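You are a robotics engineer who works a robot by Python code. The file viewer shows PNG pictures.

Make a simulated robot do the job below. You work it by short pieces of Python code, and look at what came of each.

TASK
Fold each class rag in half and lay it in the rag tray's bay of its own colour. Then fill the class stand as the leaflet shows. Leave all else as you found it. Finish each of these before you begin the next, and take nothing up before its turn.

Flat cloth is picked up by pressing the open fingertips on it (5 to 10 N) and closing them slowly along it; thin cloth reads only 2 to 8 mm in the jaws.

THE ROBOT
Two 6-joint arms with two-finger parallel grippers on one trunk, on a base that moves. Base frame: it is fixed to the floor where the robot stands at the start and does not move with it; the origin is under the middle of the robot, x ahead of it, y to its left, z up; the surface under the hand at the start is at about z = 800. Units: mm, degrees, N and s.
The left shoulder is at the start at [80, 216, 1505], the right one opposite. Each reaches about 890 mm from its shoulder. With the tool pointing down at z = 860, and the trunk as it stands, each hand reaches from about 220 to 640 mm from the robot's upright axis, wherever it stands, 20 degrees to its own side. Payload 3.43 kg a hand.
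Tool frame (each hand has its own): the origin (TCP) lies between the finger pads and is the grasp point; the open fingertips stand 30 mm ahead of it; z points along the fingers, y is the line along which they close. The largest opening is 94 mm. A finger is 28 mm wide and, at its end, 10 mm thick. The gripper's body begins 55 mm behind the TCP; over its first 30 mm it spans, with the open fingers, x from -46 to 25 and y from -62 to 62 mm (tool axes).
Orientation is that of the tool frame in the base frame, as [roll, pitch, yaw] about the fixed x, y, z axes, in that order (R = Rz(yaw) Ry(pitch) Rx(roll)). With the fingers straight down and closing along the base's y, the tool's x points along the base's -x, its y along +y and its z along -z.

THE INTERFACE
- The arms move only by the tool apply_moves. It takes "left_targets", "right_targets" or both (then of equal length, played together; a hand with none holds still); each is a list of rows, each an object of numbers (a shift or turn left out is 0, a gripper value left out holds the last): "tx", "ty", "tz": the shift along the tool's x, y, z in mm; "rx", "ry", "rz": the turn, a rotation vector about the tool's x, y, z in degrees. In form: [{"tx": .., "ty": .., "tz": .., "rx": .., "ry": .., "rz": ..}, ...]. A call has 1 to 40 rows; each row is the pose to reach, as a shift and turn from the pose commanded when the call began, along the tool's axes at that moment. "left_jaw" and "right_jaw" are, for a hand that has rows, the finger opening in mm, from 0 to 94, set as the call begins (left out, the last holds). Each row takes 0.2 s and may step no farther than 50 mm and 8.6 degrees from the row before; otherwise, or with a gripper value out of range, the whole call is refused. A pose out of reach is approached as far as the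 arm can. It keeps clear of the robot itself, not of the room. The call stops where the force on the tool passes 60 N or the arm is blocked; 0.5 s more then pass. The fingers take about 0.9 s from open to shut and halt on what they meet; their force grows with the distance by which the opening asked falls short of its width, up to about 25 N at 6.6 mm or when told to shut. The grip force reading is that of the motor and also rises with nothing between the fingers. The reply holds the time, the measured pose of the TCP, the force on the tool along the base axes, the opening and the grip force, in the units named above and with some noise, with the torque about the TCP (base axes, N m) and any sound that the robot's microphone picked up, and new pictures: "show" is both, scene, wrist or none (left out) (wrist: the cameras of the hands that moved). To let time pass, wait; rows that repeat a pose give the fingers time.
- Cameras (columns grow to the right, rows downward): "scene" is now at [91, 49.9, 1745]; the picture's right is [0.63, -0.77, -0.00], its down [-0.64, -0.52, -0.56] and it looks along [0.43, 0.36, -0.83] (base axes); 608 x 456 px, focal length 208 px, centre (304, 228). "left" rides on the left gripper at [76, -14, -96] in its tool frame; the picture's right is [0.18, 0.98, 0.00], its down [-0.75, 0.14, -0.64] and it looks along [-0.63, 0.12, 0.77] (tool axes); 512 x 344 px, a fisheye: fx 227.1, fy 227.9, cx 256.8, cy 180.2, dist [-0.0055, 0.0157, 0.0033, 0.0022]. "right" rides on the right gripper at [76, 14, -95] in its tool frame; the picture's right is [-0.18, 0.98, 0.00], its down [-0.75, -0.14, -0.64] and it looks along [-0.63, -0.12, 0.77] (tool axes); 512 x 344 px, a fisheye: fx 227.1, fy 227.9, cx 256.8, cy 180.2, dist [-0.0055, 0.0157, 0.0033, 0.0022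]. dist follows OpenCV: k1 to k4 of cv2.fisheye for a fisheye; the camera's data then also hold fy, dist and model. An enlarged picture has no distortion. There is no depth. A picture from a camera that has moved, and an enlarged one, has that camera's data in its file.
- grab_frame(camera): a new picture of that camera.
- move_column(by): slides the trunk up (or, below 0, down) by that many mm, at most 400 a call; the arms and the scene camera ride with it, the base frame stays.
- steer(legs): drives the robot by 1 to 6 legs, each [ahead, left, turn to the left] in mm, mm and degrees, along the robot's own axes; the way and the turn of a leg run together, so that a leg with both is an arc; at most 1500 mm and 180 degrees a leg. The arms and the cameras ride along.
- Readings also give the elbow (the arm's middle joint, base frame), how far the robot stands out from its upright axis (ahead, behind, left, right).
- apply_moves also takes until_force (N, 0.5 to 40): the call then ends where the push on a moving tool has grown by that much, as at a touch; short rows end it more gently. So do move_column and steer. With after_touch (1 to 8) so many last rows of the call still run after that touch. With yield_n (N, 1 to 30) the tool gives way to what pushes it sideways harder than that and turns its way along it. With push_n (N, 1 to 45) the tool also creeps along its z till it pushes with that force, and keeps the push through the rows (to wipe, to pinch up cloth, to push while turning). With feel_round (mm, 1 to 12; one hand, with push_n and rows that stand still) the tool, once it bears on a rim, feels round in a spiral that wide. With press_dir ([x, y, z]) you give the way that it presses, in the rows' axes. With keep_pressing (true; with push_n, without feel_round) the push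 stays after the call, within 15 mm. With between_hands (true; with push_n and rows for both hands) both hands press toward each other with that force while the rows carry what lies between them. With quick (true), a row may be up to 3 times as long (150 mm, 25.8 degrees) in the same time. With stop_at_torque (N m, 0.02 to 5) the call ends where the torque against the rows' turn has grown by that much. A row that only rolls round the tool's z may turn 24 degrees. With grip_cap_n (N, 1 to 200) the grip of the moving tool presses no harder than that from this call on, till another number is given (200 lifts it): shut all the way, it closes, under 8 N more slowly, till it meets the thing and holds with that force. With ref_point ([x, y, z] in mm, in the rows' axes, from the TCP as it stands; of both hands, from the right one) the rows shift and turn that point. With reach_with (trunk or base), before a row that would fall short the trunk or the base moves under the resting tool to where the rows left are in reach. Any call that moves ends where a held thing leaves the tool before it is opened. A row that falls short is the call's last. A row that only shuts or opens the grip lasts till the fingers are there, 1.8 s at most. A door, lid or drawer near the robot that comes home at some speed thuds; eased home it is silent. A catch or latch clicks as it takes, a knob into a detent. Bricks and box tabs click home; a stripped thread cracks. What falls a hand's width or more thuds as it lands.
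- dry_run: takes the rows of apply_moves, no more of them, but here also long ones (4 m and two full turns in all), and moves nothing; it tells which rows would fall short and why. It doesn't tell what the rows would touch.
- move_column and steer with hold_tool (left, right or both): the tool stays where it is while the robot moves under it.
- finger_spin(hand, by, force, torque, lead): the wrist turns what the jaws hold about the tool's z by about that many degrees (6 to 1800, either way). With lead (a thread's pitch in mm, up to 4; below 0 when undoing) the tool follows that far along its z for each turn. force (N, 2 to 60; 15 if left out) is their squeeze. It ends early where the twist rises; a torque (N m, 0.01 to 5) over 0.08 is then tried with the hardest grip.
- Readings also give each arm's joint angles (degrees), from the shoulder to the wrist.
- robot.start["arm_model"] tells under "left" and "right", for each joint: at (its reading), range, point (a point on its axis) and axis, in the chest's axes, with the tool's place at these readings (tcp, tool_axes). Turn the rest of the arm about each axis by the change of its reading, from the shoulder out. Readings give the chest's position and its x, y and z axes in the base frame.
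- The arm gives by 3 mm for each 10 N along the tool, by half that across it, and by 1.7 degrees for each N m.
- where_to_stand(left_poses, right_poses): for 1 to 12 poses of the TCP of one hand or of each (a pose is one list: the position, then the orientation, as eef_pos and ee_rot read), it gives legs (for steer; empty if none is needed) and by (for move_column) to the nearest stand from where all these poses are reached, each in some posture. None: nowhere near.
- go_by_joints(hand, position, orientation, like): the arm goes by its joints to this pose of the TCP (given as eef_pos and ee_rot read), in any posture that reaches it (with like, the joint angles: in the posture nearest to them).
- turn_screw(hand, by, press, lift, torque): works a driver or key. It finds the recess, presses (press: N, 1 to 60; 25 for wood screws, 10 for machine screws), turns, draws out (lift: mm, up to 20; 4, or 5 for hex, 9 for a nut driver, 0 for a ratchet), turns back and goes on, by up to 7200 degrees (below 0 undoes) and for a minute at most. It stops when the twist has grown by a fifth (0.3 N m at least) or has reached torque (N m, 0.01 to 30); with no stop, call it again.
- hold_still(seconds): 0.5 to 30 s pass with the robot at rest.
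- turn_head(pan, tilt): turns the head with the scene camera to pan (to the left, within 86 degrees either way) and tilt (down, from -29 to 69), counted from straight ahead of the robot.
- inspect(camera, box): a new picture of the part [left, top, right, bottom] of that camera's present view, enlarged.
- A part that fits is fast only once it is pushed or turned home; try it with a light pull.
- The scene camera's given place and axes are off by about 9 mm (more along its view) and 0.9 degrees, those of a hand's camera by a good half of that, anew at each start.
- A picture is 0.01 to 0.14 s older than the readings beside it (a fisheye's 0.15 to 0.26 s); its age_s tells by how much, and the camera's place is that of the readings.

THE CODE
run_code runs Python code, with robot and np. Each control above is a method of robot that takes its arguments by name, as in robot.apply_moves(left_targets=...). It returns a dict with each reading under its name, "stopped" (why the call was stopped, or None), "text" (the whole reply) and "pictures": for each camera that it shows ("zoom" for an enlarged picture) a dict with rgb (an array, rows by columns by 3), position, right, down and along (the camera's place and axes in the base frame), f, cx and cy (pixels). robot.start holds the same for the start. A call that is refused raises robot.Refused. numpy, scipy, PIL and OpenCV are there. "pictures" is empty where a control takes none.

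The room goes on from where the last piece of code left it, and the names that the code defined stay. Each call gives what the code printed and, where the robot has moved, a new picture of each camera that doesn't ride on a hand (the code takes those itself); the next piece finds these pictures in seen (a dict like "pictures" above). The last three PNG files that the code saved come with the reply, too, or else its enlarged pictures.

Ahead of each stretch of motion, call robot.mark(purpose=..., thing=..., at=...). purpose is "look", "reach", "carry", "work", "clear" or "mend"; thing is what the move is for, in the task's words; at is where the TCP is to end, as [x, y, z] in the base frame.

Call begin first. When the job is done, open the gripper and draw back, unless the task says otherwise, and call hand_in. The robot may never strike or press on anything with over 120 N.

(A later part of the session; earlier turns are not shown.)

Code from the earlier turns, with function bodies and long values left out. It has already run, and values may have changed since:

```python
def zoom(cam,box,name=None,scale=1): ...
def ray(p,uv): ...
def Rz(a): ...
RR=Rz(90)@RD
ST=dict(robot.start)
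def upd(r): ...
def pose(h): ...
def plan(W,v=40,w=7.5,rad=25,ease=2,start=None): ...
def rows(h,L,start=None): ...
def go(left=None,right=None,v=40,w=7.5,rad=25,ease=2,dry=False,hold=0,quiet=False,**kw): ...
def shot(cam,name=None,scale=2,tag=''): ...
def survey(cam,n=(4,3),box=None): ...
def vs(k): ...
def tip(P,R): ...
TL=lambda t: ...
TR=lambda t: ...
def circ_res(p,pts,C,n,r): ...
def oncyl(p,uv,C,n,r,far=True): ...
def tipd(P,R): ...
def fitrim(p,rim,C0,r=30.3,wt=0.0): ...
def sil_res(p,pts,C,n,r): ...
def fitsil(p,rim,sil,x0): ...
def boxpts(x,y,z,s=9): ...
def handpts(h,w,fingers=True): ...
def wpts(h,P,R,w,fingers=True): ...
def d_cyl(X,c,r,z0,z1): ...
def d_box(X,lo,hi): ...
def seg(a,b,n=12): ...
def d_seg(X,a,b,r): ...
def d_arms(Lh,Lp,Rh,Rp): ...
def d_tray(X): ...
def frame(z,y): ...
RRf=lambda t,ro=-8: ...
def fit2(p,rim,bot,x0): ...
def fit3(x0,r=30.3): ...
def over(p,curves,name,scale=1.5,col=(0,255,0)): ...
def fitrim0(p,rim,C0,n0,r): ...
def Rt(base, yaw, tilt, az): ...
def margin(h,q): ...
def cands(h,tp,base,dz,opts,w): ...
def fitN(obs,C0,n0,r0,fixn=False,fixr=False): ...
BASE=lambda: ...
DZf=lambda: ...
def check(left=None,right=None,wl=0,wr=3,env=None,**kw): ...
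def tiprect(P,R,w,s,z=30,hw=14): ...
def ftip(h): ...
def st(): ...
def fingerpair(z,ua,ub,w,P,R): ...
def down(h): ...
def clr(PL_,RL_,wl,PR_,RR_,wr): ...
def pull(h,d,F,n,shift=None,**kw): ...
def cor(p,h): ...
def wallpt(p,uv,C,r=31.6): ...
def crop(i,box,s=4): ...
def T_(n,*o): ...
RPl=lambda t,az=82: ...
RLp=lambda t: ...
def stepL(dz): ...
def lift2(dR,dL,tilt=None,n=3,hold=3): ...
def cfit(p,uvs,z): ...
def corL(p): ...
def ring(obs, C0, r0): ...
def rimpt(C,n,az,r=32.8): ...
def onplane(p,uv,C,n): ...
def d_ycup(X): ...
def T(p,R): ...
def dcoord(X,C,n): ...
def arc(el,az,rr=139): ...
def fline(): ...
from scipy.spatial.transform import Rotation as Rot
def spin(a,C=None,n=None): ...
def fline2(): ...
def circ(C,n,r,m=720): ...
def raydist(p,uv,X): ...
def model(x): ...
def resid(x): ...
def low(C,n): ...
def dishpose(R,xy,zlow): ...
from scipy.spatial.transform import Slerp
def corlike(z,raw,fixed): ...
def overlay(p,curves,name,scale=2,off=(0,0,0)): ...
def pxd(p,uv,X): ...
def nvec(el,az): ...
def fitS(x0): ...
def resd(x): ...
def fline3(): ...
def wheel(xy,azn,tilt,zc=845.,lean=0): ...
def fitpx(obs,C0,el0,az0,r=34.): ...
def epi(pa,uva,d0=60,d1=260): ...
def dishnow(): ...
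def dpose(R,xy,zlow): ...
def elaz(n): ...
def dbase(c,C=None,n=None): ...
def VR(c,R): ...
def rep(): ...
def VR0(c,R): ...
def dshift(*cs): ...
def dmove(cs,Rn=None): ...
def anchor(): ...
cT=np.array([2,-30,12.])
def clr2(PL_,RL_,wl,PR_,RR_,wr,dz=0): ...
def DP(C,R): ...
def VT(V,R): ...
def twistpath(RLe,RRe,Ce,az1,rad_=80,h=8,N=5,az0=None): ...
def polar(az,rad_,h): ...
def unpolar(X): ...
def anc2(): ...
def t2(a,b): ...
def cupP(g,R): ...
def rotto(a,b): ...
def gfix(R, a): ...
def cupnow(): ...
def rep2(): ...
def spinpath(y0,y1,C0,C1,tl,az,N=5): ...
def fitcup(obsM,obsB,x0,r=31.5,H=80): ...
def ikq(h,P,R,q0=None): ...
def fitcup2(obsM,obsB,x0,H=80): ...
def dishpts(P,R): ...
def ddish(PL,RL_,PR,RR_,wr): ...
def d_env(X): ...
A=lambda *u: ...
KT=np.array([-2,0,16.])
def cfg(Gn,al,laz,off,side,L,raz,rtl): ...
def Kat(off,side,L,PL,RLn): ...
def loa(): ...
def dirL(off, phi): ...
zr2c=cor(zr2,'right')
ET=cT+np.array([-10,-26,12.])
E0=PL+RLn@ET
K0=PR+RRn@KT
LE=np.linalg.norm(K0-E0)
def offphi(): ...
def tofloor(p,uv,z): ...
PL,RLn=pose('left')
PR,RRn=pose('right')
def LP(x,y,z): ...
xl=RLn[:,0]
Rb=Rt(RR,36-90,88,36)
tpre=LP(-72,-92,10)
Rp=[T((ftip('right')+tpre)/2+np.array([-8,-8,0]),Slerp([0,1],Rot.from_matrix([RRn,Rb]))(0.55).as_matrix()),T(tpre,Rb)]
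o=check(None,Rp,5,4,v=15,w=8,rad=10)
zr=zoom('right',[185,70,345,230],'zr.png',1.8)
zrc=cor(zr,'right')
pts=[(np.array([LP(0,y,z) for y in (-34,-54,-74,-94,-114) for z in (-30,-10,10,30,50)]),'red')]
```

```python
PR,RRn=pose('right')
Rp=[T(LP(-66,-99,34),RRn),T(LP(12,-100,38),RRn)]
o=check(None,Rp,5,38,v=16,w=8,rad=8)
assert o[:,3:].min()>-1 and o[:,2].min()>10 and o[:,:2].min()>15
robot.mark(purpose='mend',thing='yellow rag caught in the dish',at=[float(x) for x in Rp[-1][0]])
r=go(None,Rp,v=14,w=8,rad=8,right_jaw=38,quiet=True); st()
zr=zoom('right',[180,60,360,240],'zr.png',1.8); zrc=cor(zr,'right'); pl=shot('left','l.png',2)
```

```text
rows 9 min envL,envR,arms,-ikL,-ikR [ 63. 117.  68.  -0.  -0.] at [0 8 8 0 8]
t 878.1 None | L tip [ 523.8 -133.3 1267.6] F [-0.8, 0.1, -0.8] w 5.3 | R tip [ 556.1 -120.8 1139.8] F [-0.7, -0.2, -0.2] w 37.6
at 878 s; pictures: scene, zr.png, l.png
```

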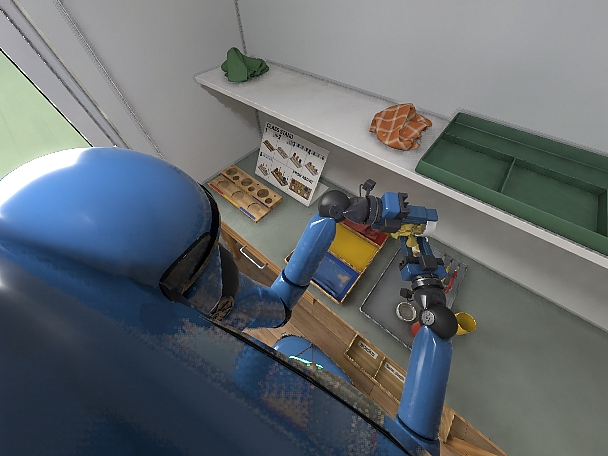

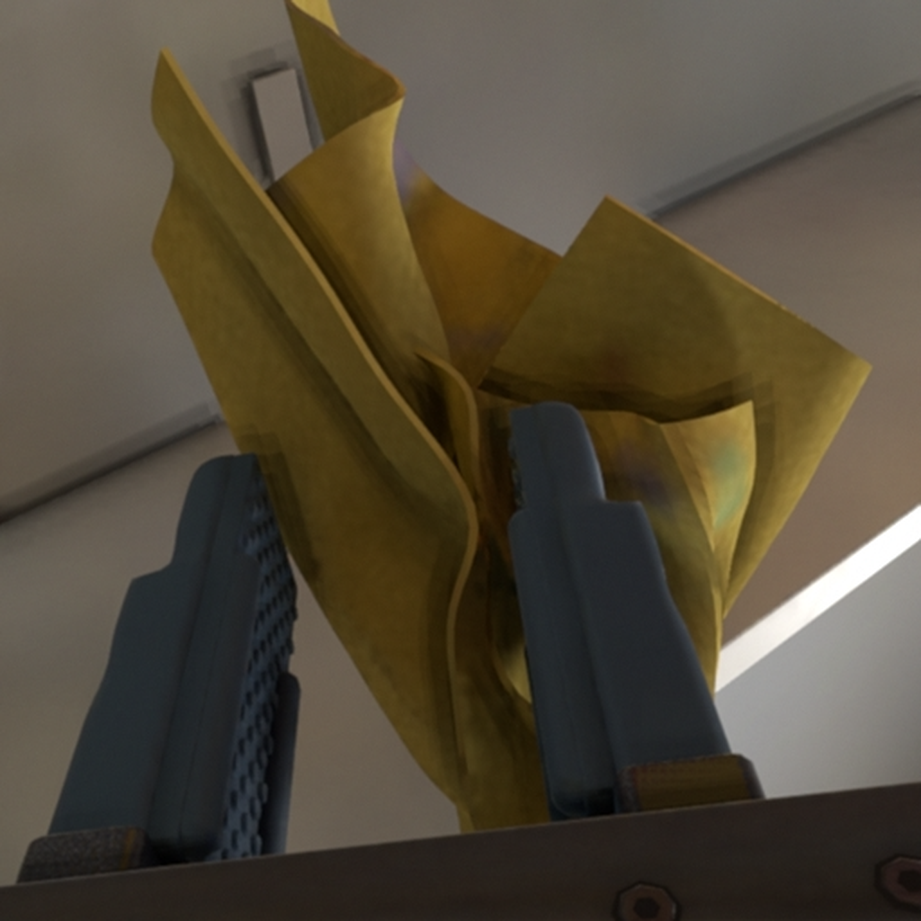

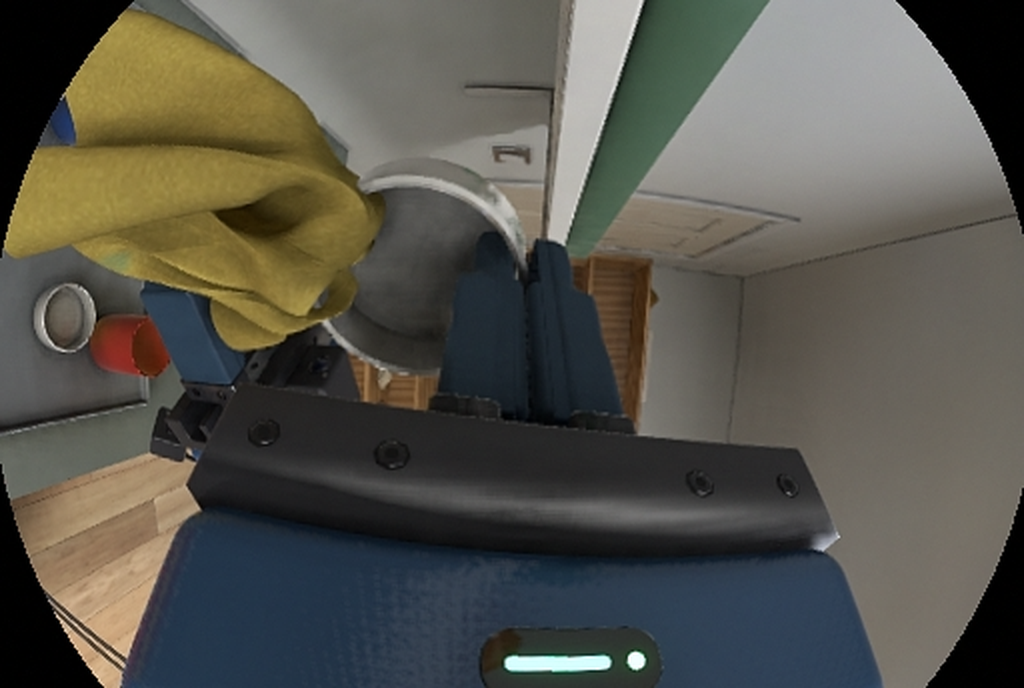

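```python
r=upd(robot.apply_moves(right_targets=[{'tz':4.}],right_jaw=0,grip_cap_n=20)); st(); print(r['right_grip_force'])
assert r['right_gripper_width']>1
PR,RRn=pose('right'); PL,RLn=pose('left')
d=RLn@np.array([0,-0.97,-0.22])
r=go(None,[(PR+d*50,RRn)],v=5,ease=0,until_force=5,quiet=True); st()
PR2,_=pose('right'); print('moved',np.linalg.norm(PR2-PR),'tip rel',(RLn.T@(ftip('right')-PL)-cT).round())
zr=zoom('right',[180,60,360,240],'zr.png',1.8); pl=shot('left','l.png',2); zl=zoom('left',[120,50,240,170],'zl.png',1.8)
```

```text
t 879.6 None | L tip [ 523.8 -133.3 1267.6] F [0.3, 0.5, -0.6] w 5.3 | R tip [ 560.4 -119.3 1140. ] F [0.1, 1.0, 0.0] w 8.8
0.0
t 881.8 stopped in row 8 (right hand): the force on the tool changed by as much as was asked; the commanded pose now lies on the row's line, as far along as the tool got | L tip [ 525.3 -133.1 1267.2] F [0.8, 0.2, -3.4] w 5.3 | R tip [ 556.7 -108.  1110.7] F [-1.4, 0.4, 3.3] w 6.5
moved 31.806131484353774 tip rel [  15. -131.   31.]
at 882 s; pictures: scene, zr.png, l.png, zl.png
```

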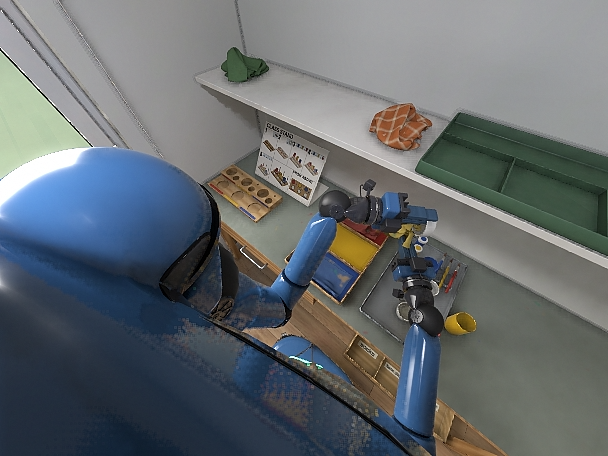

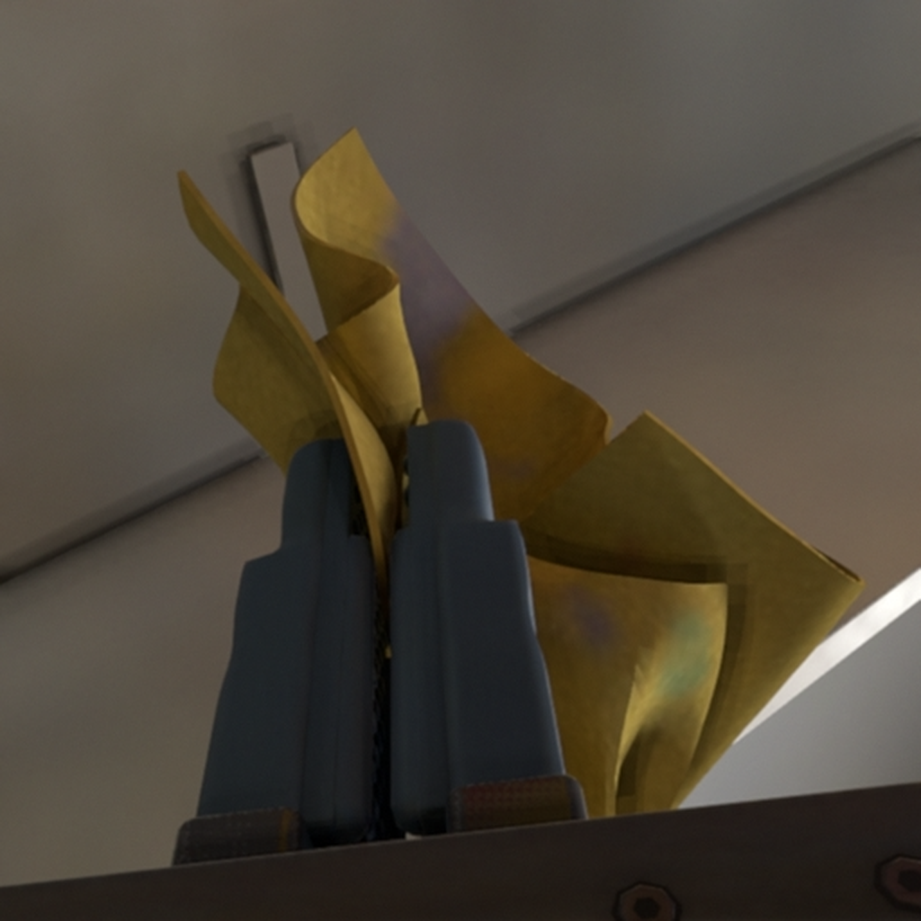

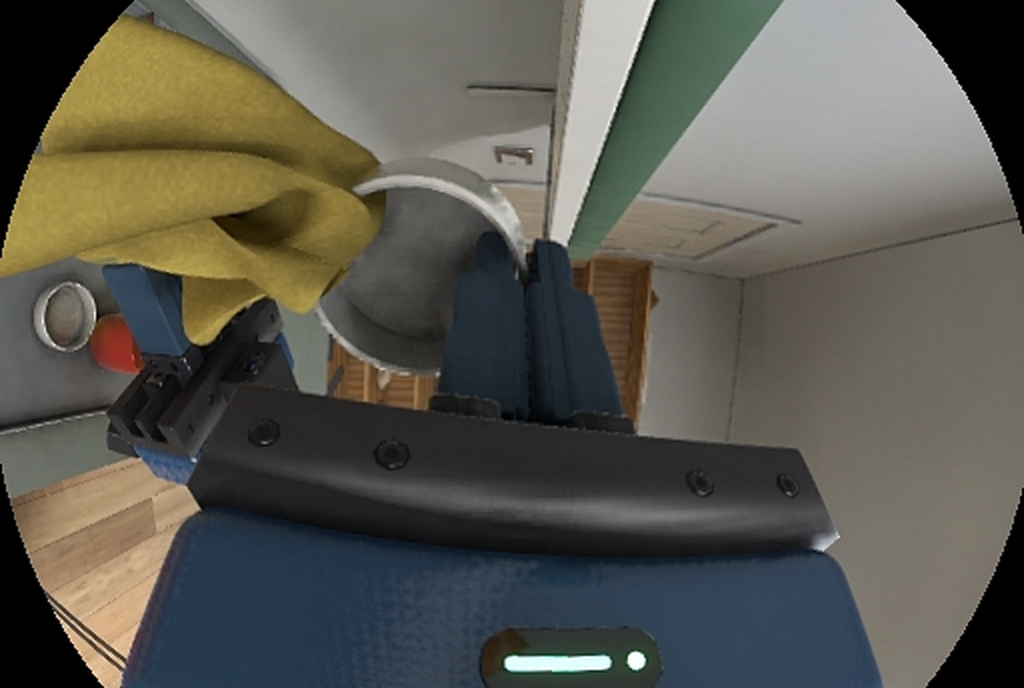

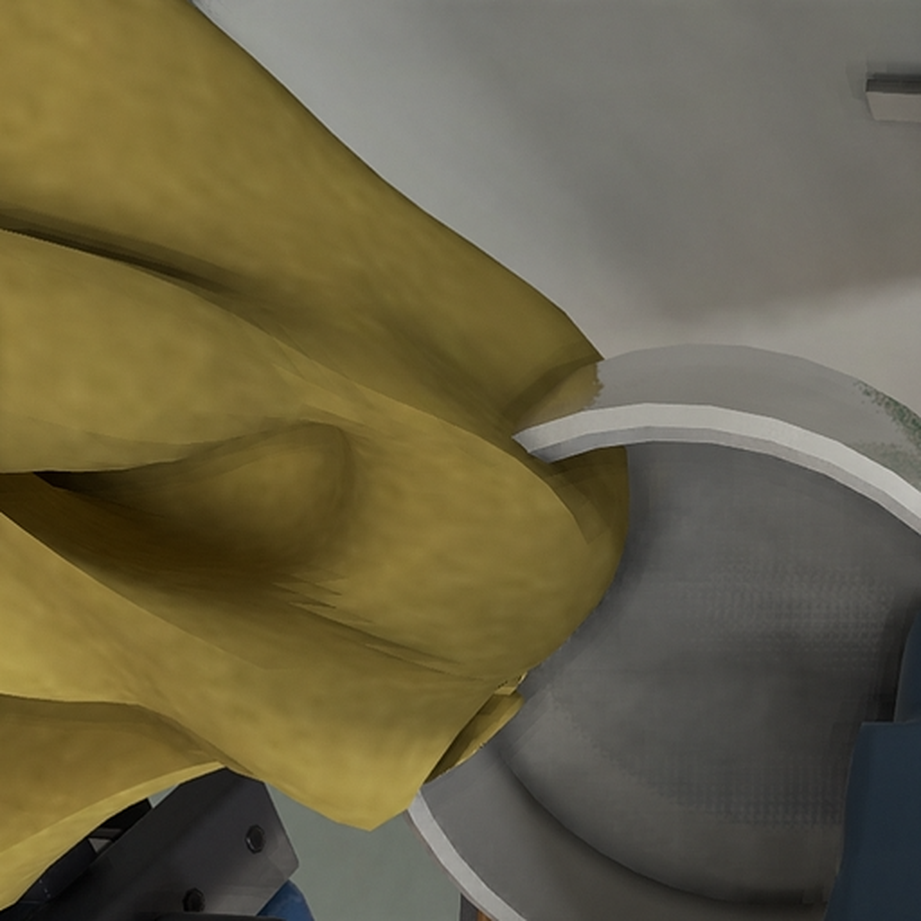

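```python
print(ST['right_grip_force']); KT=np.array([-8,0,12.]); ET=cT+np.array([0,-27,13.])
loa(); print(offphi())
PL,RLn=pose('left'); PR,RRn=pose('right'); E0=PL+RLn@ET; K0=PR+RRn@KT; LE=np.linalg.norm(K0-E0)
def pitchL(R,a): return Rot.from_rotvec(-R[:,0]*np.radians(a)).as_matrix()@R
Lp=[];Rp=[]
for a,off,dl in ((10,80,3),(20,60,5),(30,42,6),(40,24,6)):
    Rl=pitchL(RLn,a); Lp.append((E0-Rl@ET,Rl)); K=E0+(LE+dl)*(Rl@dirL(off,8)); Rr=Rot.from_rotvec(RLn[:,0]*np.radians((101-off-a)*0.9)).as_matrix()@RRn
    Rp.append((K-Rr@KT,Rr)); print(Rl[:,2].round(2),K.round(),Rr[:,0].round(2),((K-E0)/LE).round(2))
o=check(Lp,Rp,5,6,v=10,w=4,rad=8)
```

```text
22.0
FL [ 0.2 -0.4 -4.3] FR [-0.7  0.6  3.8] f(left tool) [-0.3 -3.8  1.2] [-0.6 -3.5  0.8] M [ 45.  32. -24.] K rel rim centre [  -2. -119.   30.] w 5.3 6.5
 line meets floor plane at [  3. -82.  20.] r 82.0
 by torque [-14. -63.  20.] r 64.0
(np.float64(93.8), 101, 1)
[ 0.6 -0.8  0.1] [ 523. -110. 1115.] [-0.1  0.1 -1. ] [-0.1  0.1 -1. ]
[ 0.5 -0.8  0.2] [ 514.  -96. 1117.] [-0.2  0.2 -0.9] [-0.1  0.2 -1. ]
[ 0.5 -0.8  0.4] [ 508.  -83. 1120.] [-0.3  0.3 -0.9] [-0.2  0.4 -1. ]
[ 0.4 -0.7  0.6] [ 503.  -72. 1127.] [-0.4  0.4 -0.8] [-0.3  0.5 -0.9]
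rows 12 min envL,envR,arms,-ikL,-ikR [ 62. 149.  12. -42.  -0.] at [ 0  0 11 11  9]
at 883 s; pictures: scene
```

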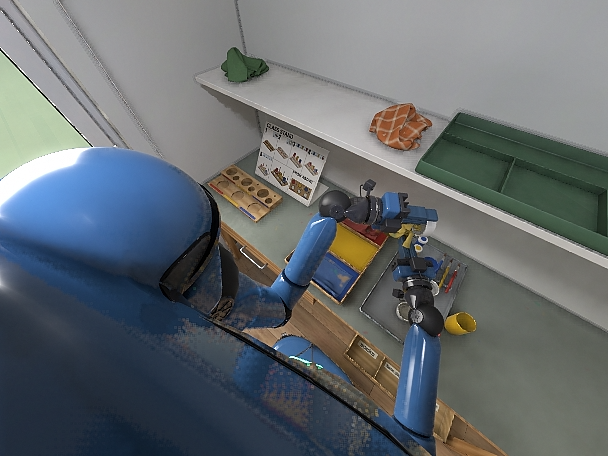

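```python
Lp=[];Rp=[]
for a,off,dl,yw in ((8,80,3,7),(17,60,5,14),(26,42,6,21),(34,25,6,28)):
    Y=Rz(yw); Rl=Y@pitchL(RLn,a); Lp.append((E0-Rl@ET,Rl)); K=E0+(LE+dl)*(Rl@dirL(off,8)); Rr=Y@Rot.from_rotvec(RLn[:,0]*np.radians((101-off-a)*0.9)).as_matrix()@RRn
    Rp.append((K-Rr@KT,Rr))
o=check(Lp,Rp,5,6,v=10,w=4,rad=8); print(ikq('left',*Lp[-1]),ikq('right',*Rp[-1]))
assert o[:,3:].min()>-1 and o[:,2].min()>10 and o[:,:2].min()>15
robot.mark(purpose='mend',thing='yellow rag caught in the dish',at=[float(x) for x in Rp[-1][0]])
r=go(Lp,Rp,v=10,w=4,rad=8,quiet=True); st(); print(offphi())
pl=shot('left','l.png',2); zl=zoom('left',[120,50,240,170],'zl.png',1.8); pr=shot('right','r.png',2)
```

```text
rows 15 min envL,envR,arms,-ikL,-ikR [ 63. 148.  14. -22.  -0.] at [ 0  0 14 14  3]
(array([ -18.,  -13.,    0.,  131.,   79.,  -11., -172.]), 22.1) (array([-13.,  -3.,   0., 112.,  79., -59., -32.]), 0.0)
Traceback (most recent call last):
  File "code495", line 6, in <module>
    assert o[:,3:].min()>-1 and o[:,2].min()>10 and o[:,:2].min()>15
           ^^^^^^^^^^^^^^^^^^^^^^^^^^^^^^^^^^^^^^^^^^^^^^^^^^^^^^^^^
AssertionError
at 883 s; pictures: none, as the robot has not moved
```

```python
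Lp=[];Rp=[]
for a,off,dl,yw in ((2,85,3,14),(6,66,5,27),(14,45,6,36),(26,25,6,38)):
    Y=Rz(yw); Rl=Y@pitchL(RLn,a); Lp.append((E0-Rl@ET,Rl)); K=E0+(LE+dl)*(Rl@dirL(off,8)); Rr=Rz(yw*0.8)@Rot.from_rotvec(RLn[:,0]*np.radians((101-off-a)*0.9)).as_matrix()@RRn
    Rp.append((K-Rr@KT,Rr)); print(ikq('left',*Lp[-1]))
o=check(Lp,Rp,5,6,v=10,w=4,rad=8)
assert o[:,3:].min()>-1 and o[:,2].min()>10 and o[:,:2].min()>15
robot.mark(purpose='mend',thing='yellow rag caught in the dish',at=[float(x) for x in Rp[-1][0]])
r=go(Lp,Rp,v=10,w=4,rad=8,quiet=True); st(); print(offphi())
pl=shot('left','l.png',2); zl=zoom('left',[120,50,240,170],'zl.png',1.8); pr=shot('right','r.png',2)
```

```text
(array([ -10.,    1.,    0.,  140.,   36.,  -60., -120.]), 0.0)
(array([ -20.,   -4.,    0.,  141.,   11.,  -47., -106.]), 0.0)
(array([-27.,  -8.,   0., 138., -13., -32., -88.]), 0.0)
(array([-27., -13.,   0., 132., -38., -11., -64.]), 0.0)
rows 18 min envL,envR,arms,-ikL,-ikR [ 63. 148.  13.  -0.  -0.] at [ 2  0 17  7 16]
t 886.8 None | L tip [ 507.5 -125.  1264.7] F [-4.2, 0.7, -4.7] w 5.9 | R tip [ 461.8  -75.8 1138.7] F [4.5, -1.3, 3.0] w 6.4
(np.float64(94.2), 25, 5)
at 888 s; pictures: scene, l.png, zl.png, r.png
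```

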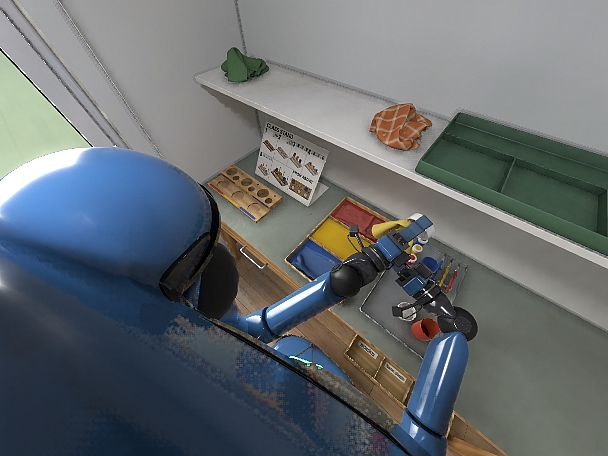

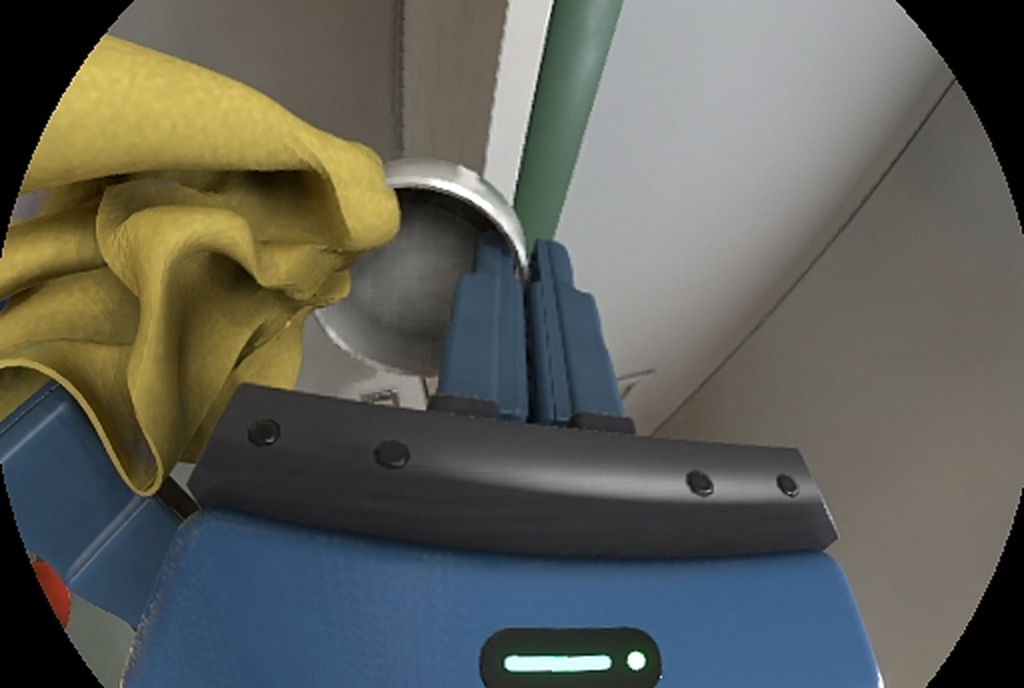

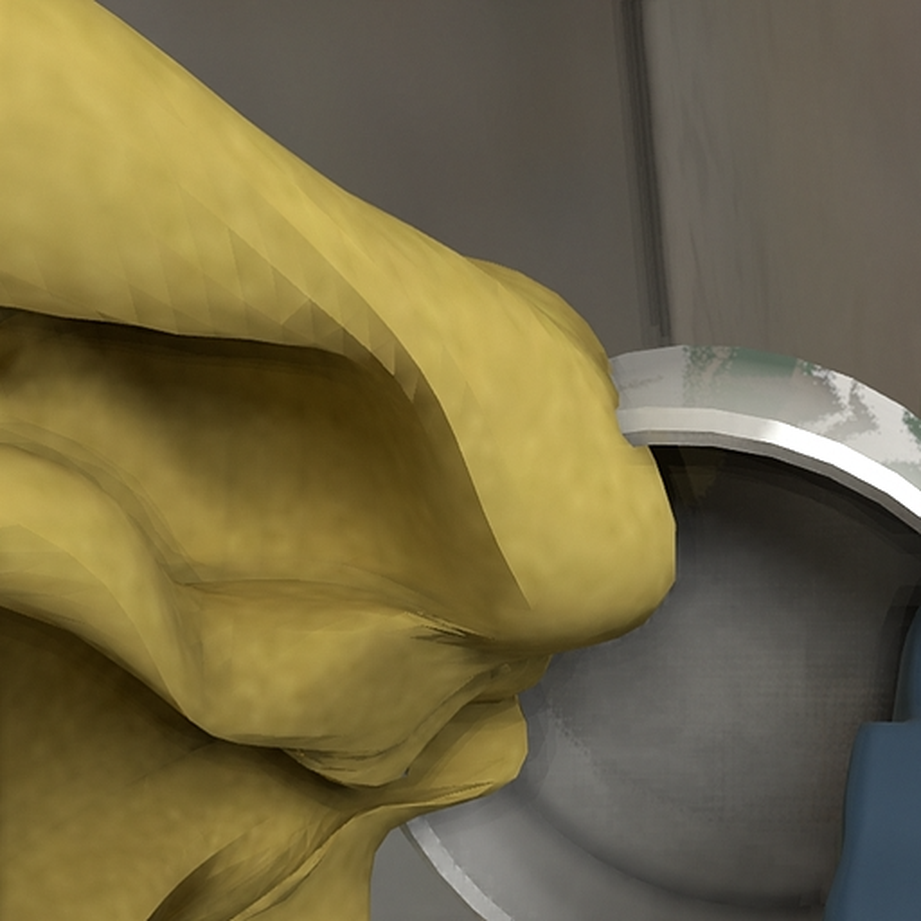

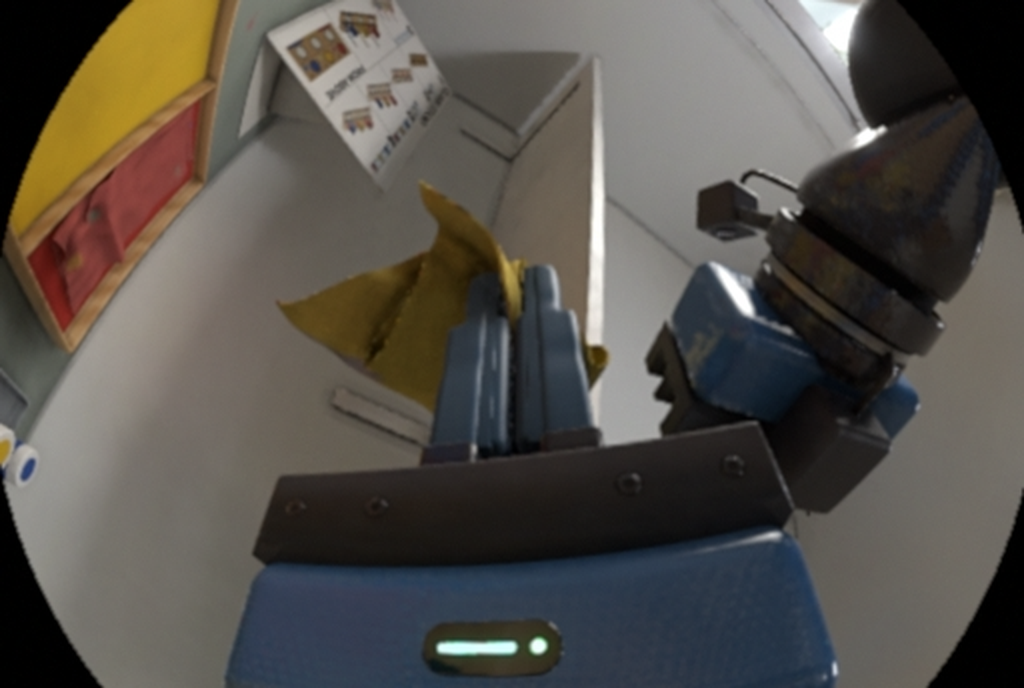

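```python
PL,RLn=pose('left'); PR,RRn=pose('right'); E0=PL+RLn@ET; K0=PR+RRn@KT
print((RLn.T@RRn).round(2), (RLn.T@(K0-PL)-cT).round())
def Kd(d,L): d=np.array(d,float); return E0+L*(RLn@d)/np.linalg.norm(d)
def rollx(a): return Rot.from_rotvec(RLn[:,0]*np.radians(a)).as_matrix()@RRn
Rp=[]
for d,a in (((-42,-38,-75),4),((-62,-5,-70),22),((-68,28,-58),48),((-52,60,-50),72)):
    K=Kd(d,90); Rr=rollx(a); Rp.append((K-Rr@KT,Rr)); print((RLn.T@(K-PL)).round(),clr(PL,RLn,5,*Rp[-1],6),round(ddish(PL,RLn,*Rp[-1],6)),(Rr.T@(E0-K)/90).round(2))
o=check(None,Rp,5,6,v=12,w=6,rad=8)
```

```text
[[-0.1  0.1  1. ]
 [-0.4  0.9 -0.1]
 [-0.9 -0.4 -0.1]] [ -3. -67. -72.]
[-38. -93. -47.] {'ik': (0, 0), 'elbow': (133, 115), 'env': (85, 159), 'arms': 20, 'zmin': (1139, 1073)} 63 [-0.9  0.1  0.4]
[-58. -62. -42.] {'ik': (0, 0), 'elbow': (133, 120), 'env': (85, 152), 'arms': 16, 'zmin': (1139, 1102)} 53 [-0.8  0.1  0.6]
[-63. -30. -31.] {'ik': (0, 0), 'elbow': (133, 123), 'env': (85, 135), 'arms': 10, 'zmin': (1139, 1138)} 38 [-0.8  0.   0.7]
[-48.   1. -23.] {'ik': (0, 0), 'elbow': (133, 125), 'env': (85, 125), 'arms': 11, 'zmin': (1139, 1167)} 28 [-0.9 -0.   0.5]
rows 17 min envL,envR,arms,-ikL,-ikR [ 85. 125.   8.  -0.  -0.] at [ 0 16 12  0 14]
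at 888 s; pictures: none, as the robot has not moved
```

```python
Rp=[]
for d,a in (((-44,-38,-74),4),((-67,-5,-65),22),((-74,28,-52),48),((-58,58,-46),70)):
    K=Kd(d,89); Rr=rollx(a); Rp.append((K-Rr@KT,Rr))
Pend=(Kd(d,125)-Rr@KT,Rr)
o=check(None,Rp+[Pend],5,6,v=12,w=6,rad=6)
assert o[:,3:].min()>-1 and o[:,2].min()>10 and o[:,:2].min()>15
robot.mark(purpose='mend',thing='yellow rag caught in the dish',at=[float(x) for x in Pend[0]])
r=go(None,Rp,v=12,w=6,rad=6,quiet=True); st(); print(offphi())
zl=zoom('left',[120,70,260,210],'zl0.png',1.8)
r=go(None,[Pend],v=3,ease=0,until_force=11,quiet=True); st(); print(offphi())
pl=shot('left','l.png',2); zl=zoom('left',[120,70,260,210],'zl.png',1.8)
```

```text
rows 20 min envL,envR,arms,-ikL,-ikR [ 85. 123.   6.  -0.  -0.] at [ 0 14 17  0 13]
Traceback (most recent call last):
  File "code498", line 6, in <module>
    assert o[:,3:].min()>-1 and o[:,2].min()>10 and o[:,:2].min()>15
           ^^^^^^^^^^^^^^^^^^^^^^^^^^^^^^^^^^^^^^^^^^^^^^^^^^^^^^^^^
AssertionError
at 888 s; pictures: none, as the robot has not moved
```

```python
for dd in ((-58,58,-46),(-64,54,-42),(-66,56,-34),(-70,50,-38)):
    print(dd,[clr(PL,RLn,5,Kd(dd,L)-rollx(68)@KT,rollx(68),6)['arms'] for L in (89,100,112,125)])
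Rp=[]
for d,a in (((-44,-38,-74),4),((-67,-5,-65),22),((-75,28,-50),48),((-66,54,-37),68)):
    K=Kd(d,89); Rr=rollx(a); Rp.append((K-Rr@KT,Rr))
Pend=(Kd(d,122)-Rr@KT,Rr)
o=check(None,Rp+[Pend],5,6,v=12,w=6,rad=6)
assert o[:,3:].min()>-1 and o[:,2].min()>10 and o[:,:2].min()>15
robot.mark(purpose='mend',thing='yellow rag caught in the dish',at=[float(x) for x in Pend[0]])
r=go(None,Rp,v=12,w=6,rad=6,quiet=True); st(); print(offphi())
zl=zoom('left',[120,70,260,210],'zl0.png',1.8)
r=go(None,[Pend],v=3,ease=0,until_force=11,quiet=True); st(); print(offphi())
pl=shot('left','l.png',2); zl=zoom('left',[120,70,260,210],'zl.png',1.8)
```

```text
(-58, 58, -46) [17, 12, 6, 10]
(-64, 54, -42) [20, 16, 14, 19]
(-66, 56, -34) [27, 24, 23, 26]
(-70, 50, -38) [24, 21, 22, 28]
rows 19 min envL,envR,arms,-ikL,-ikR [ 85. 118.  11.  -0.  -0.] at [ 0 14  2  0 11]
t 891.3 None | L tip [ 507.3 -125.5 1268.3] F [-5.1, -4.0, 2.5] w 5.9 | R tip [ 452.7 -150.  1241.1] F [5.1, 2.9, -2.9] w 6.4
(np.float64(85.9), 65, 127)
t 894.6 None | L tip [ 505.3 -128.8 1268. ] F [-10.8, -7.0, 3.7] w 8.6 | R tip [ 429.2 -169.8 1250. ] F [11.7, 7.6, -6.1] w 6.4
(np.float64(113.9), 66, 127)
at 895 s; pictures: scene, zl0.png, l.png, zl.png
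```

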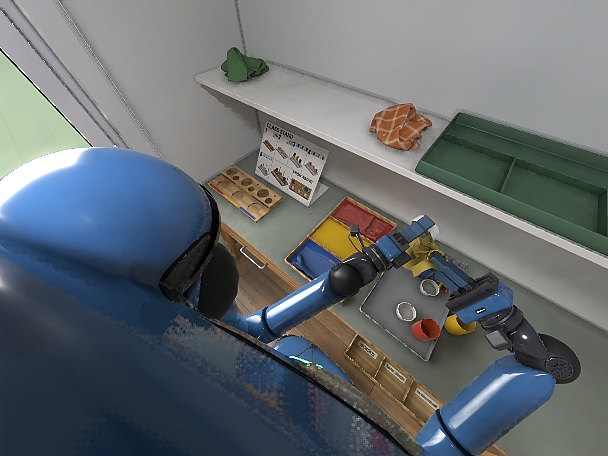

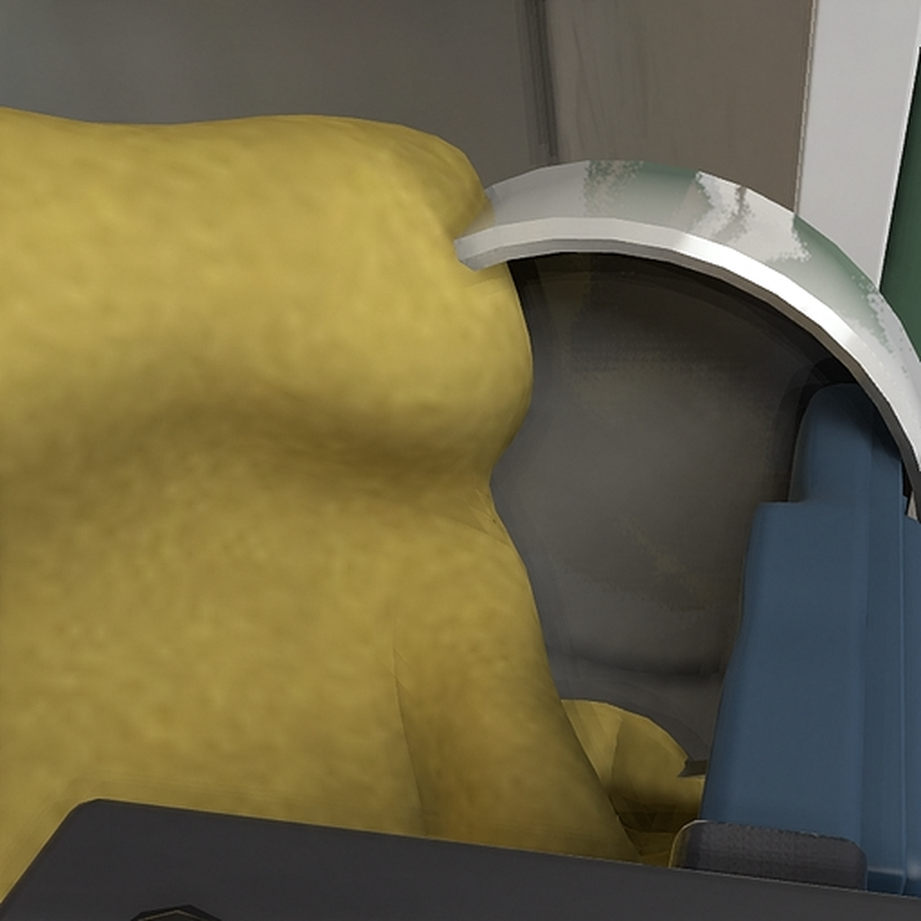

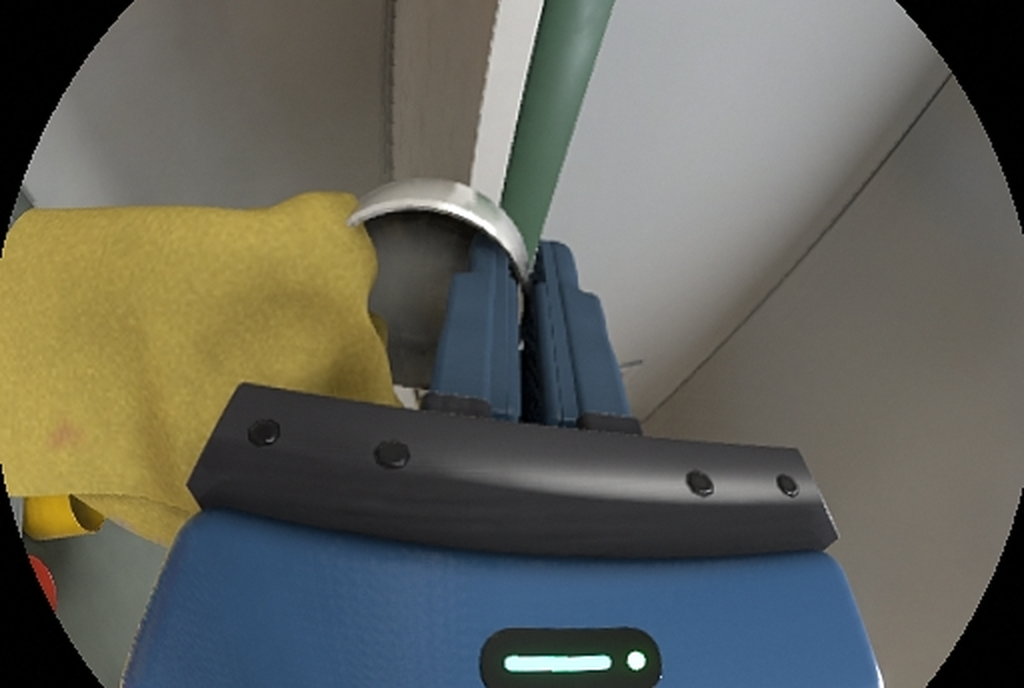

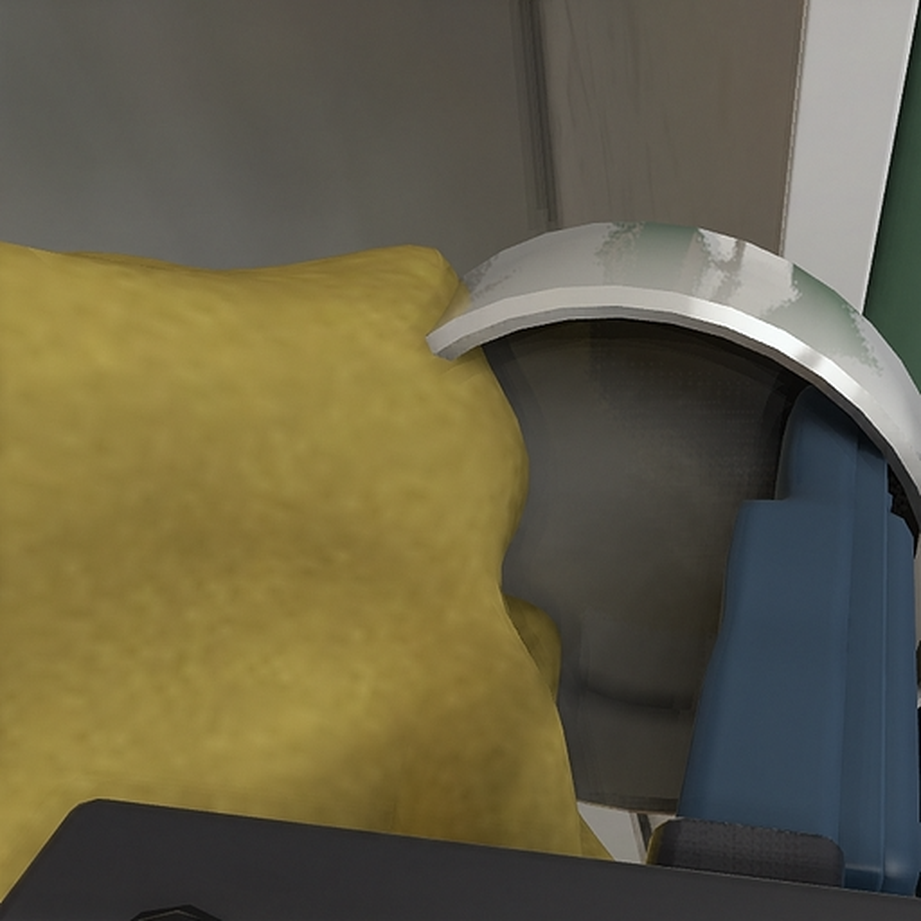

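```python
zs=zoom('scene',[395,205,455,265],'zs.png',1.5); pr=shot('right','r.png',2)
print(ST['left_ft_torque'],ST['left_wrist_force'])
PR,RRn=pose('right'); F=np.array(ST['right_wrist_force']); F/=np.linalg.norm(F)
r=go(None,[(PR+F*20,RRn)],v=10,ease=1,quiet=True); st(); print(offphi())
zs2=zoom('scene',[395,205,455,265],'zs2.png',1.5)
```

```text
[-0.46, 0.46, -0.6] [-10.8, -7.0, 3.7]
t 896.2 None | L tip [ 509.1 -124.6 1266.3] F [-3.9, -1.9, 0.7] w 6.1 | R tip [ 441.9 -160.9 1243.2] F [2.7, 2.5, -1.6] w 6.4
(np.float64(103.7), 66, 126)
at 896 s; pictures: scene, zs.png, r.png, zs2.png
```

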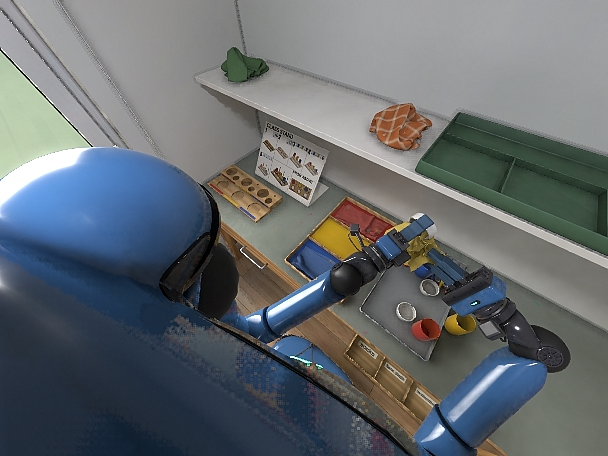

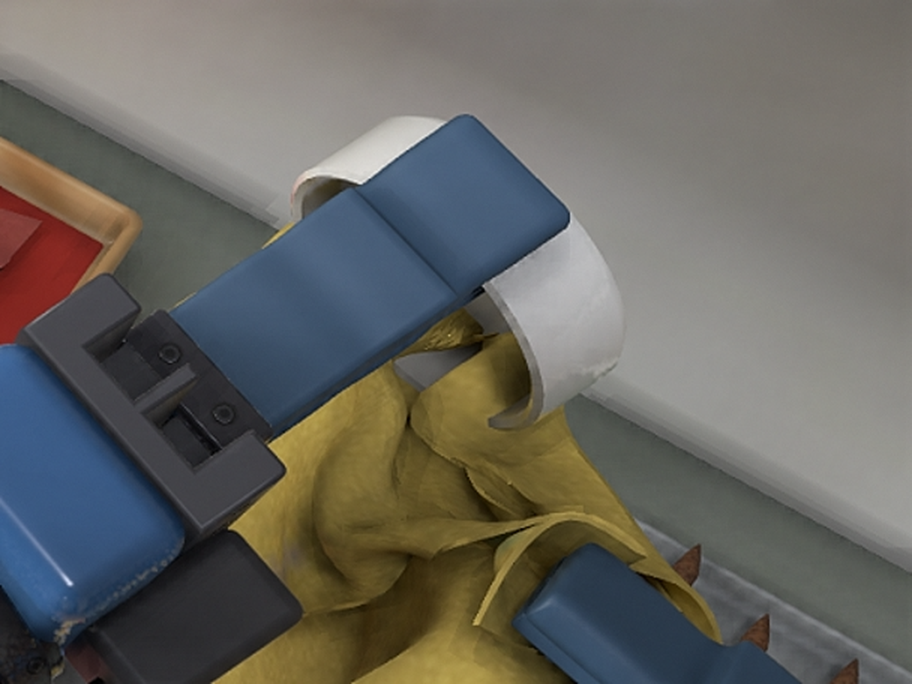

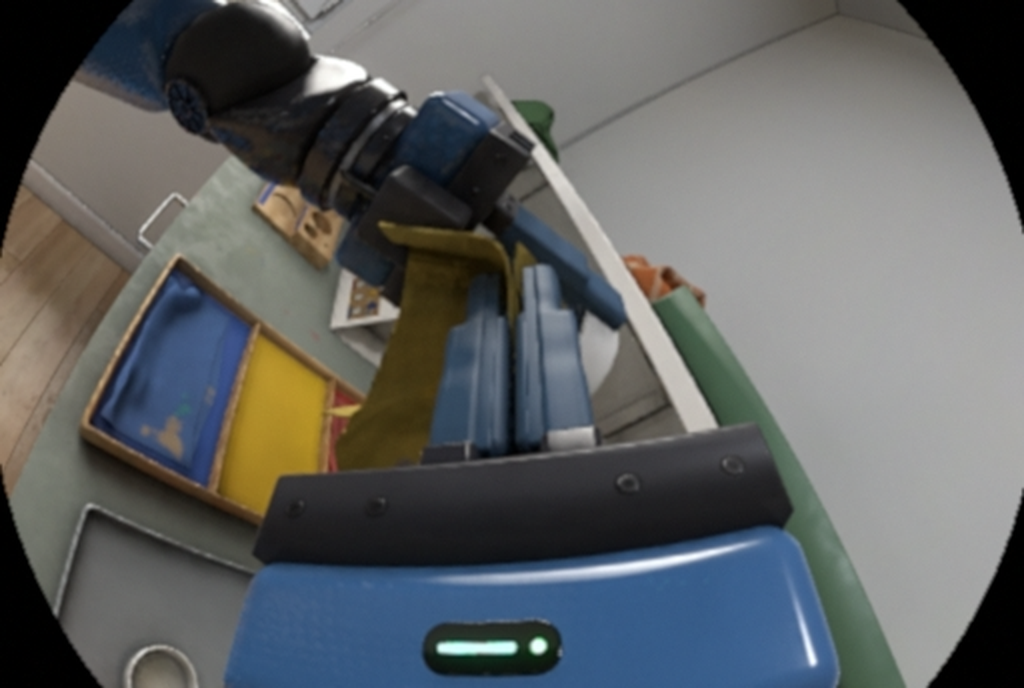

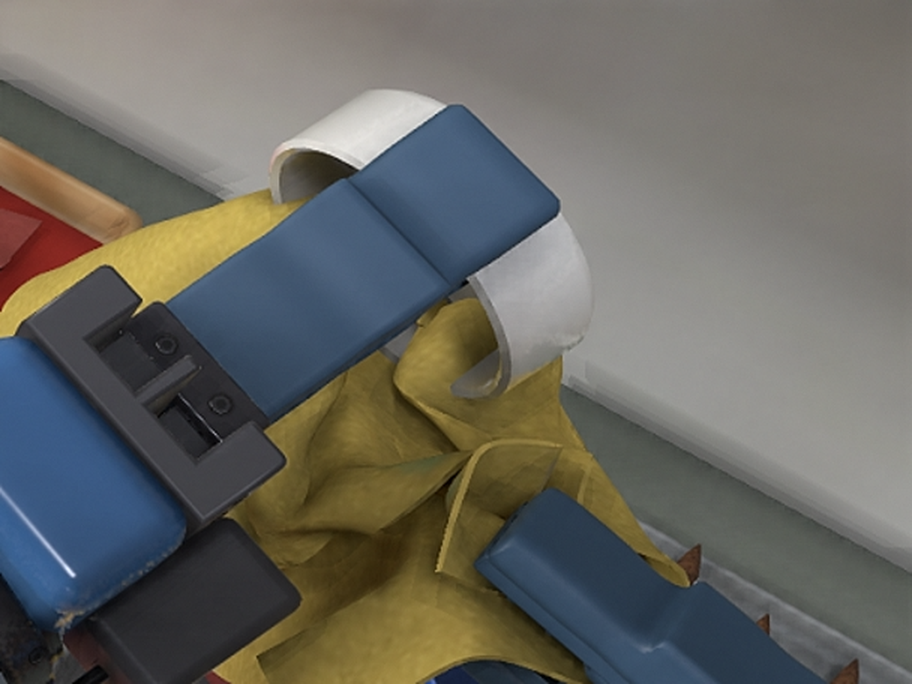

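```python
PL,RLn=pose('left'); PR,RRn=pose('right')
f=RLn.T@(np.array([-11.2,-7.3,5.3])); m=RLn.T@np.array([-460,460,-600.])
p0=np.cross(f,m)/(f@f)-cT; u=f/np.linalg.norm(f)
print('f',f.round(1),'twist',(m@u).round()); print([(p0+u*t).round() for t in (-30,-15,0,15,30,60,100)])
print('K',(RLn.T@(PR+RRn@KT-PL)-cT).round())
pl=shot('left','l.png',2); zl=zoom('left',[150,70,280,200],'zl.png',1.8); zlc=cor(zl,'left')
overlay(zlc,[(circ(*dishnow(),34,90),'red')],'o1.png',1.8)
zr=zoom('right',[160,70,360,240],'zr.png',1.8)
```

```text
f [-9.4  9.3 -5.6] twist -96.0
[array([-27., -30.,   8.]), array([-37., -20.,   2.]), array([-47., -11.,  -4.]), array([-57.,  -1., -10.]), array([-67.,   9., -15.]), array([-86.,  28., -27.]), array([-113.,   54.,  -43.])]
K [-76.  29. -29.]
at 897 s; pictures: zl.png, o1.png, zr.png
```

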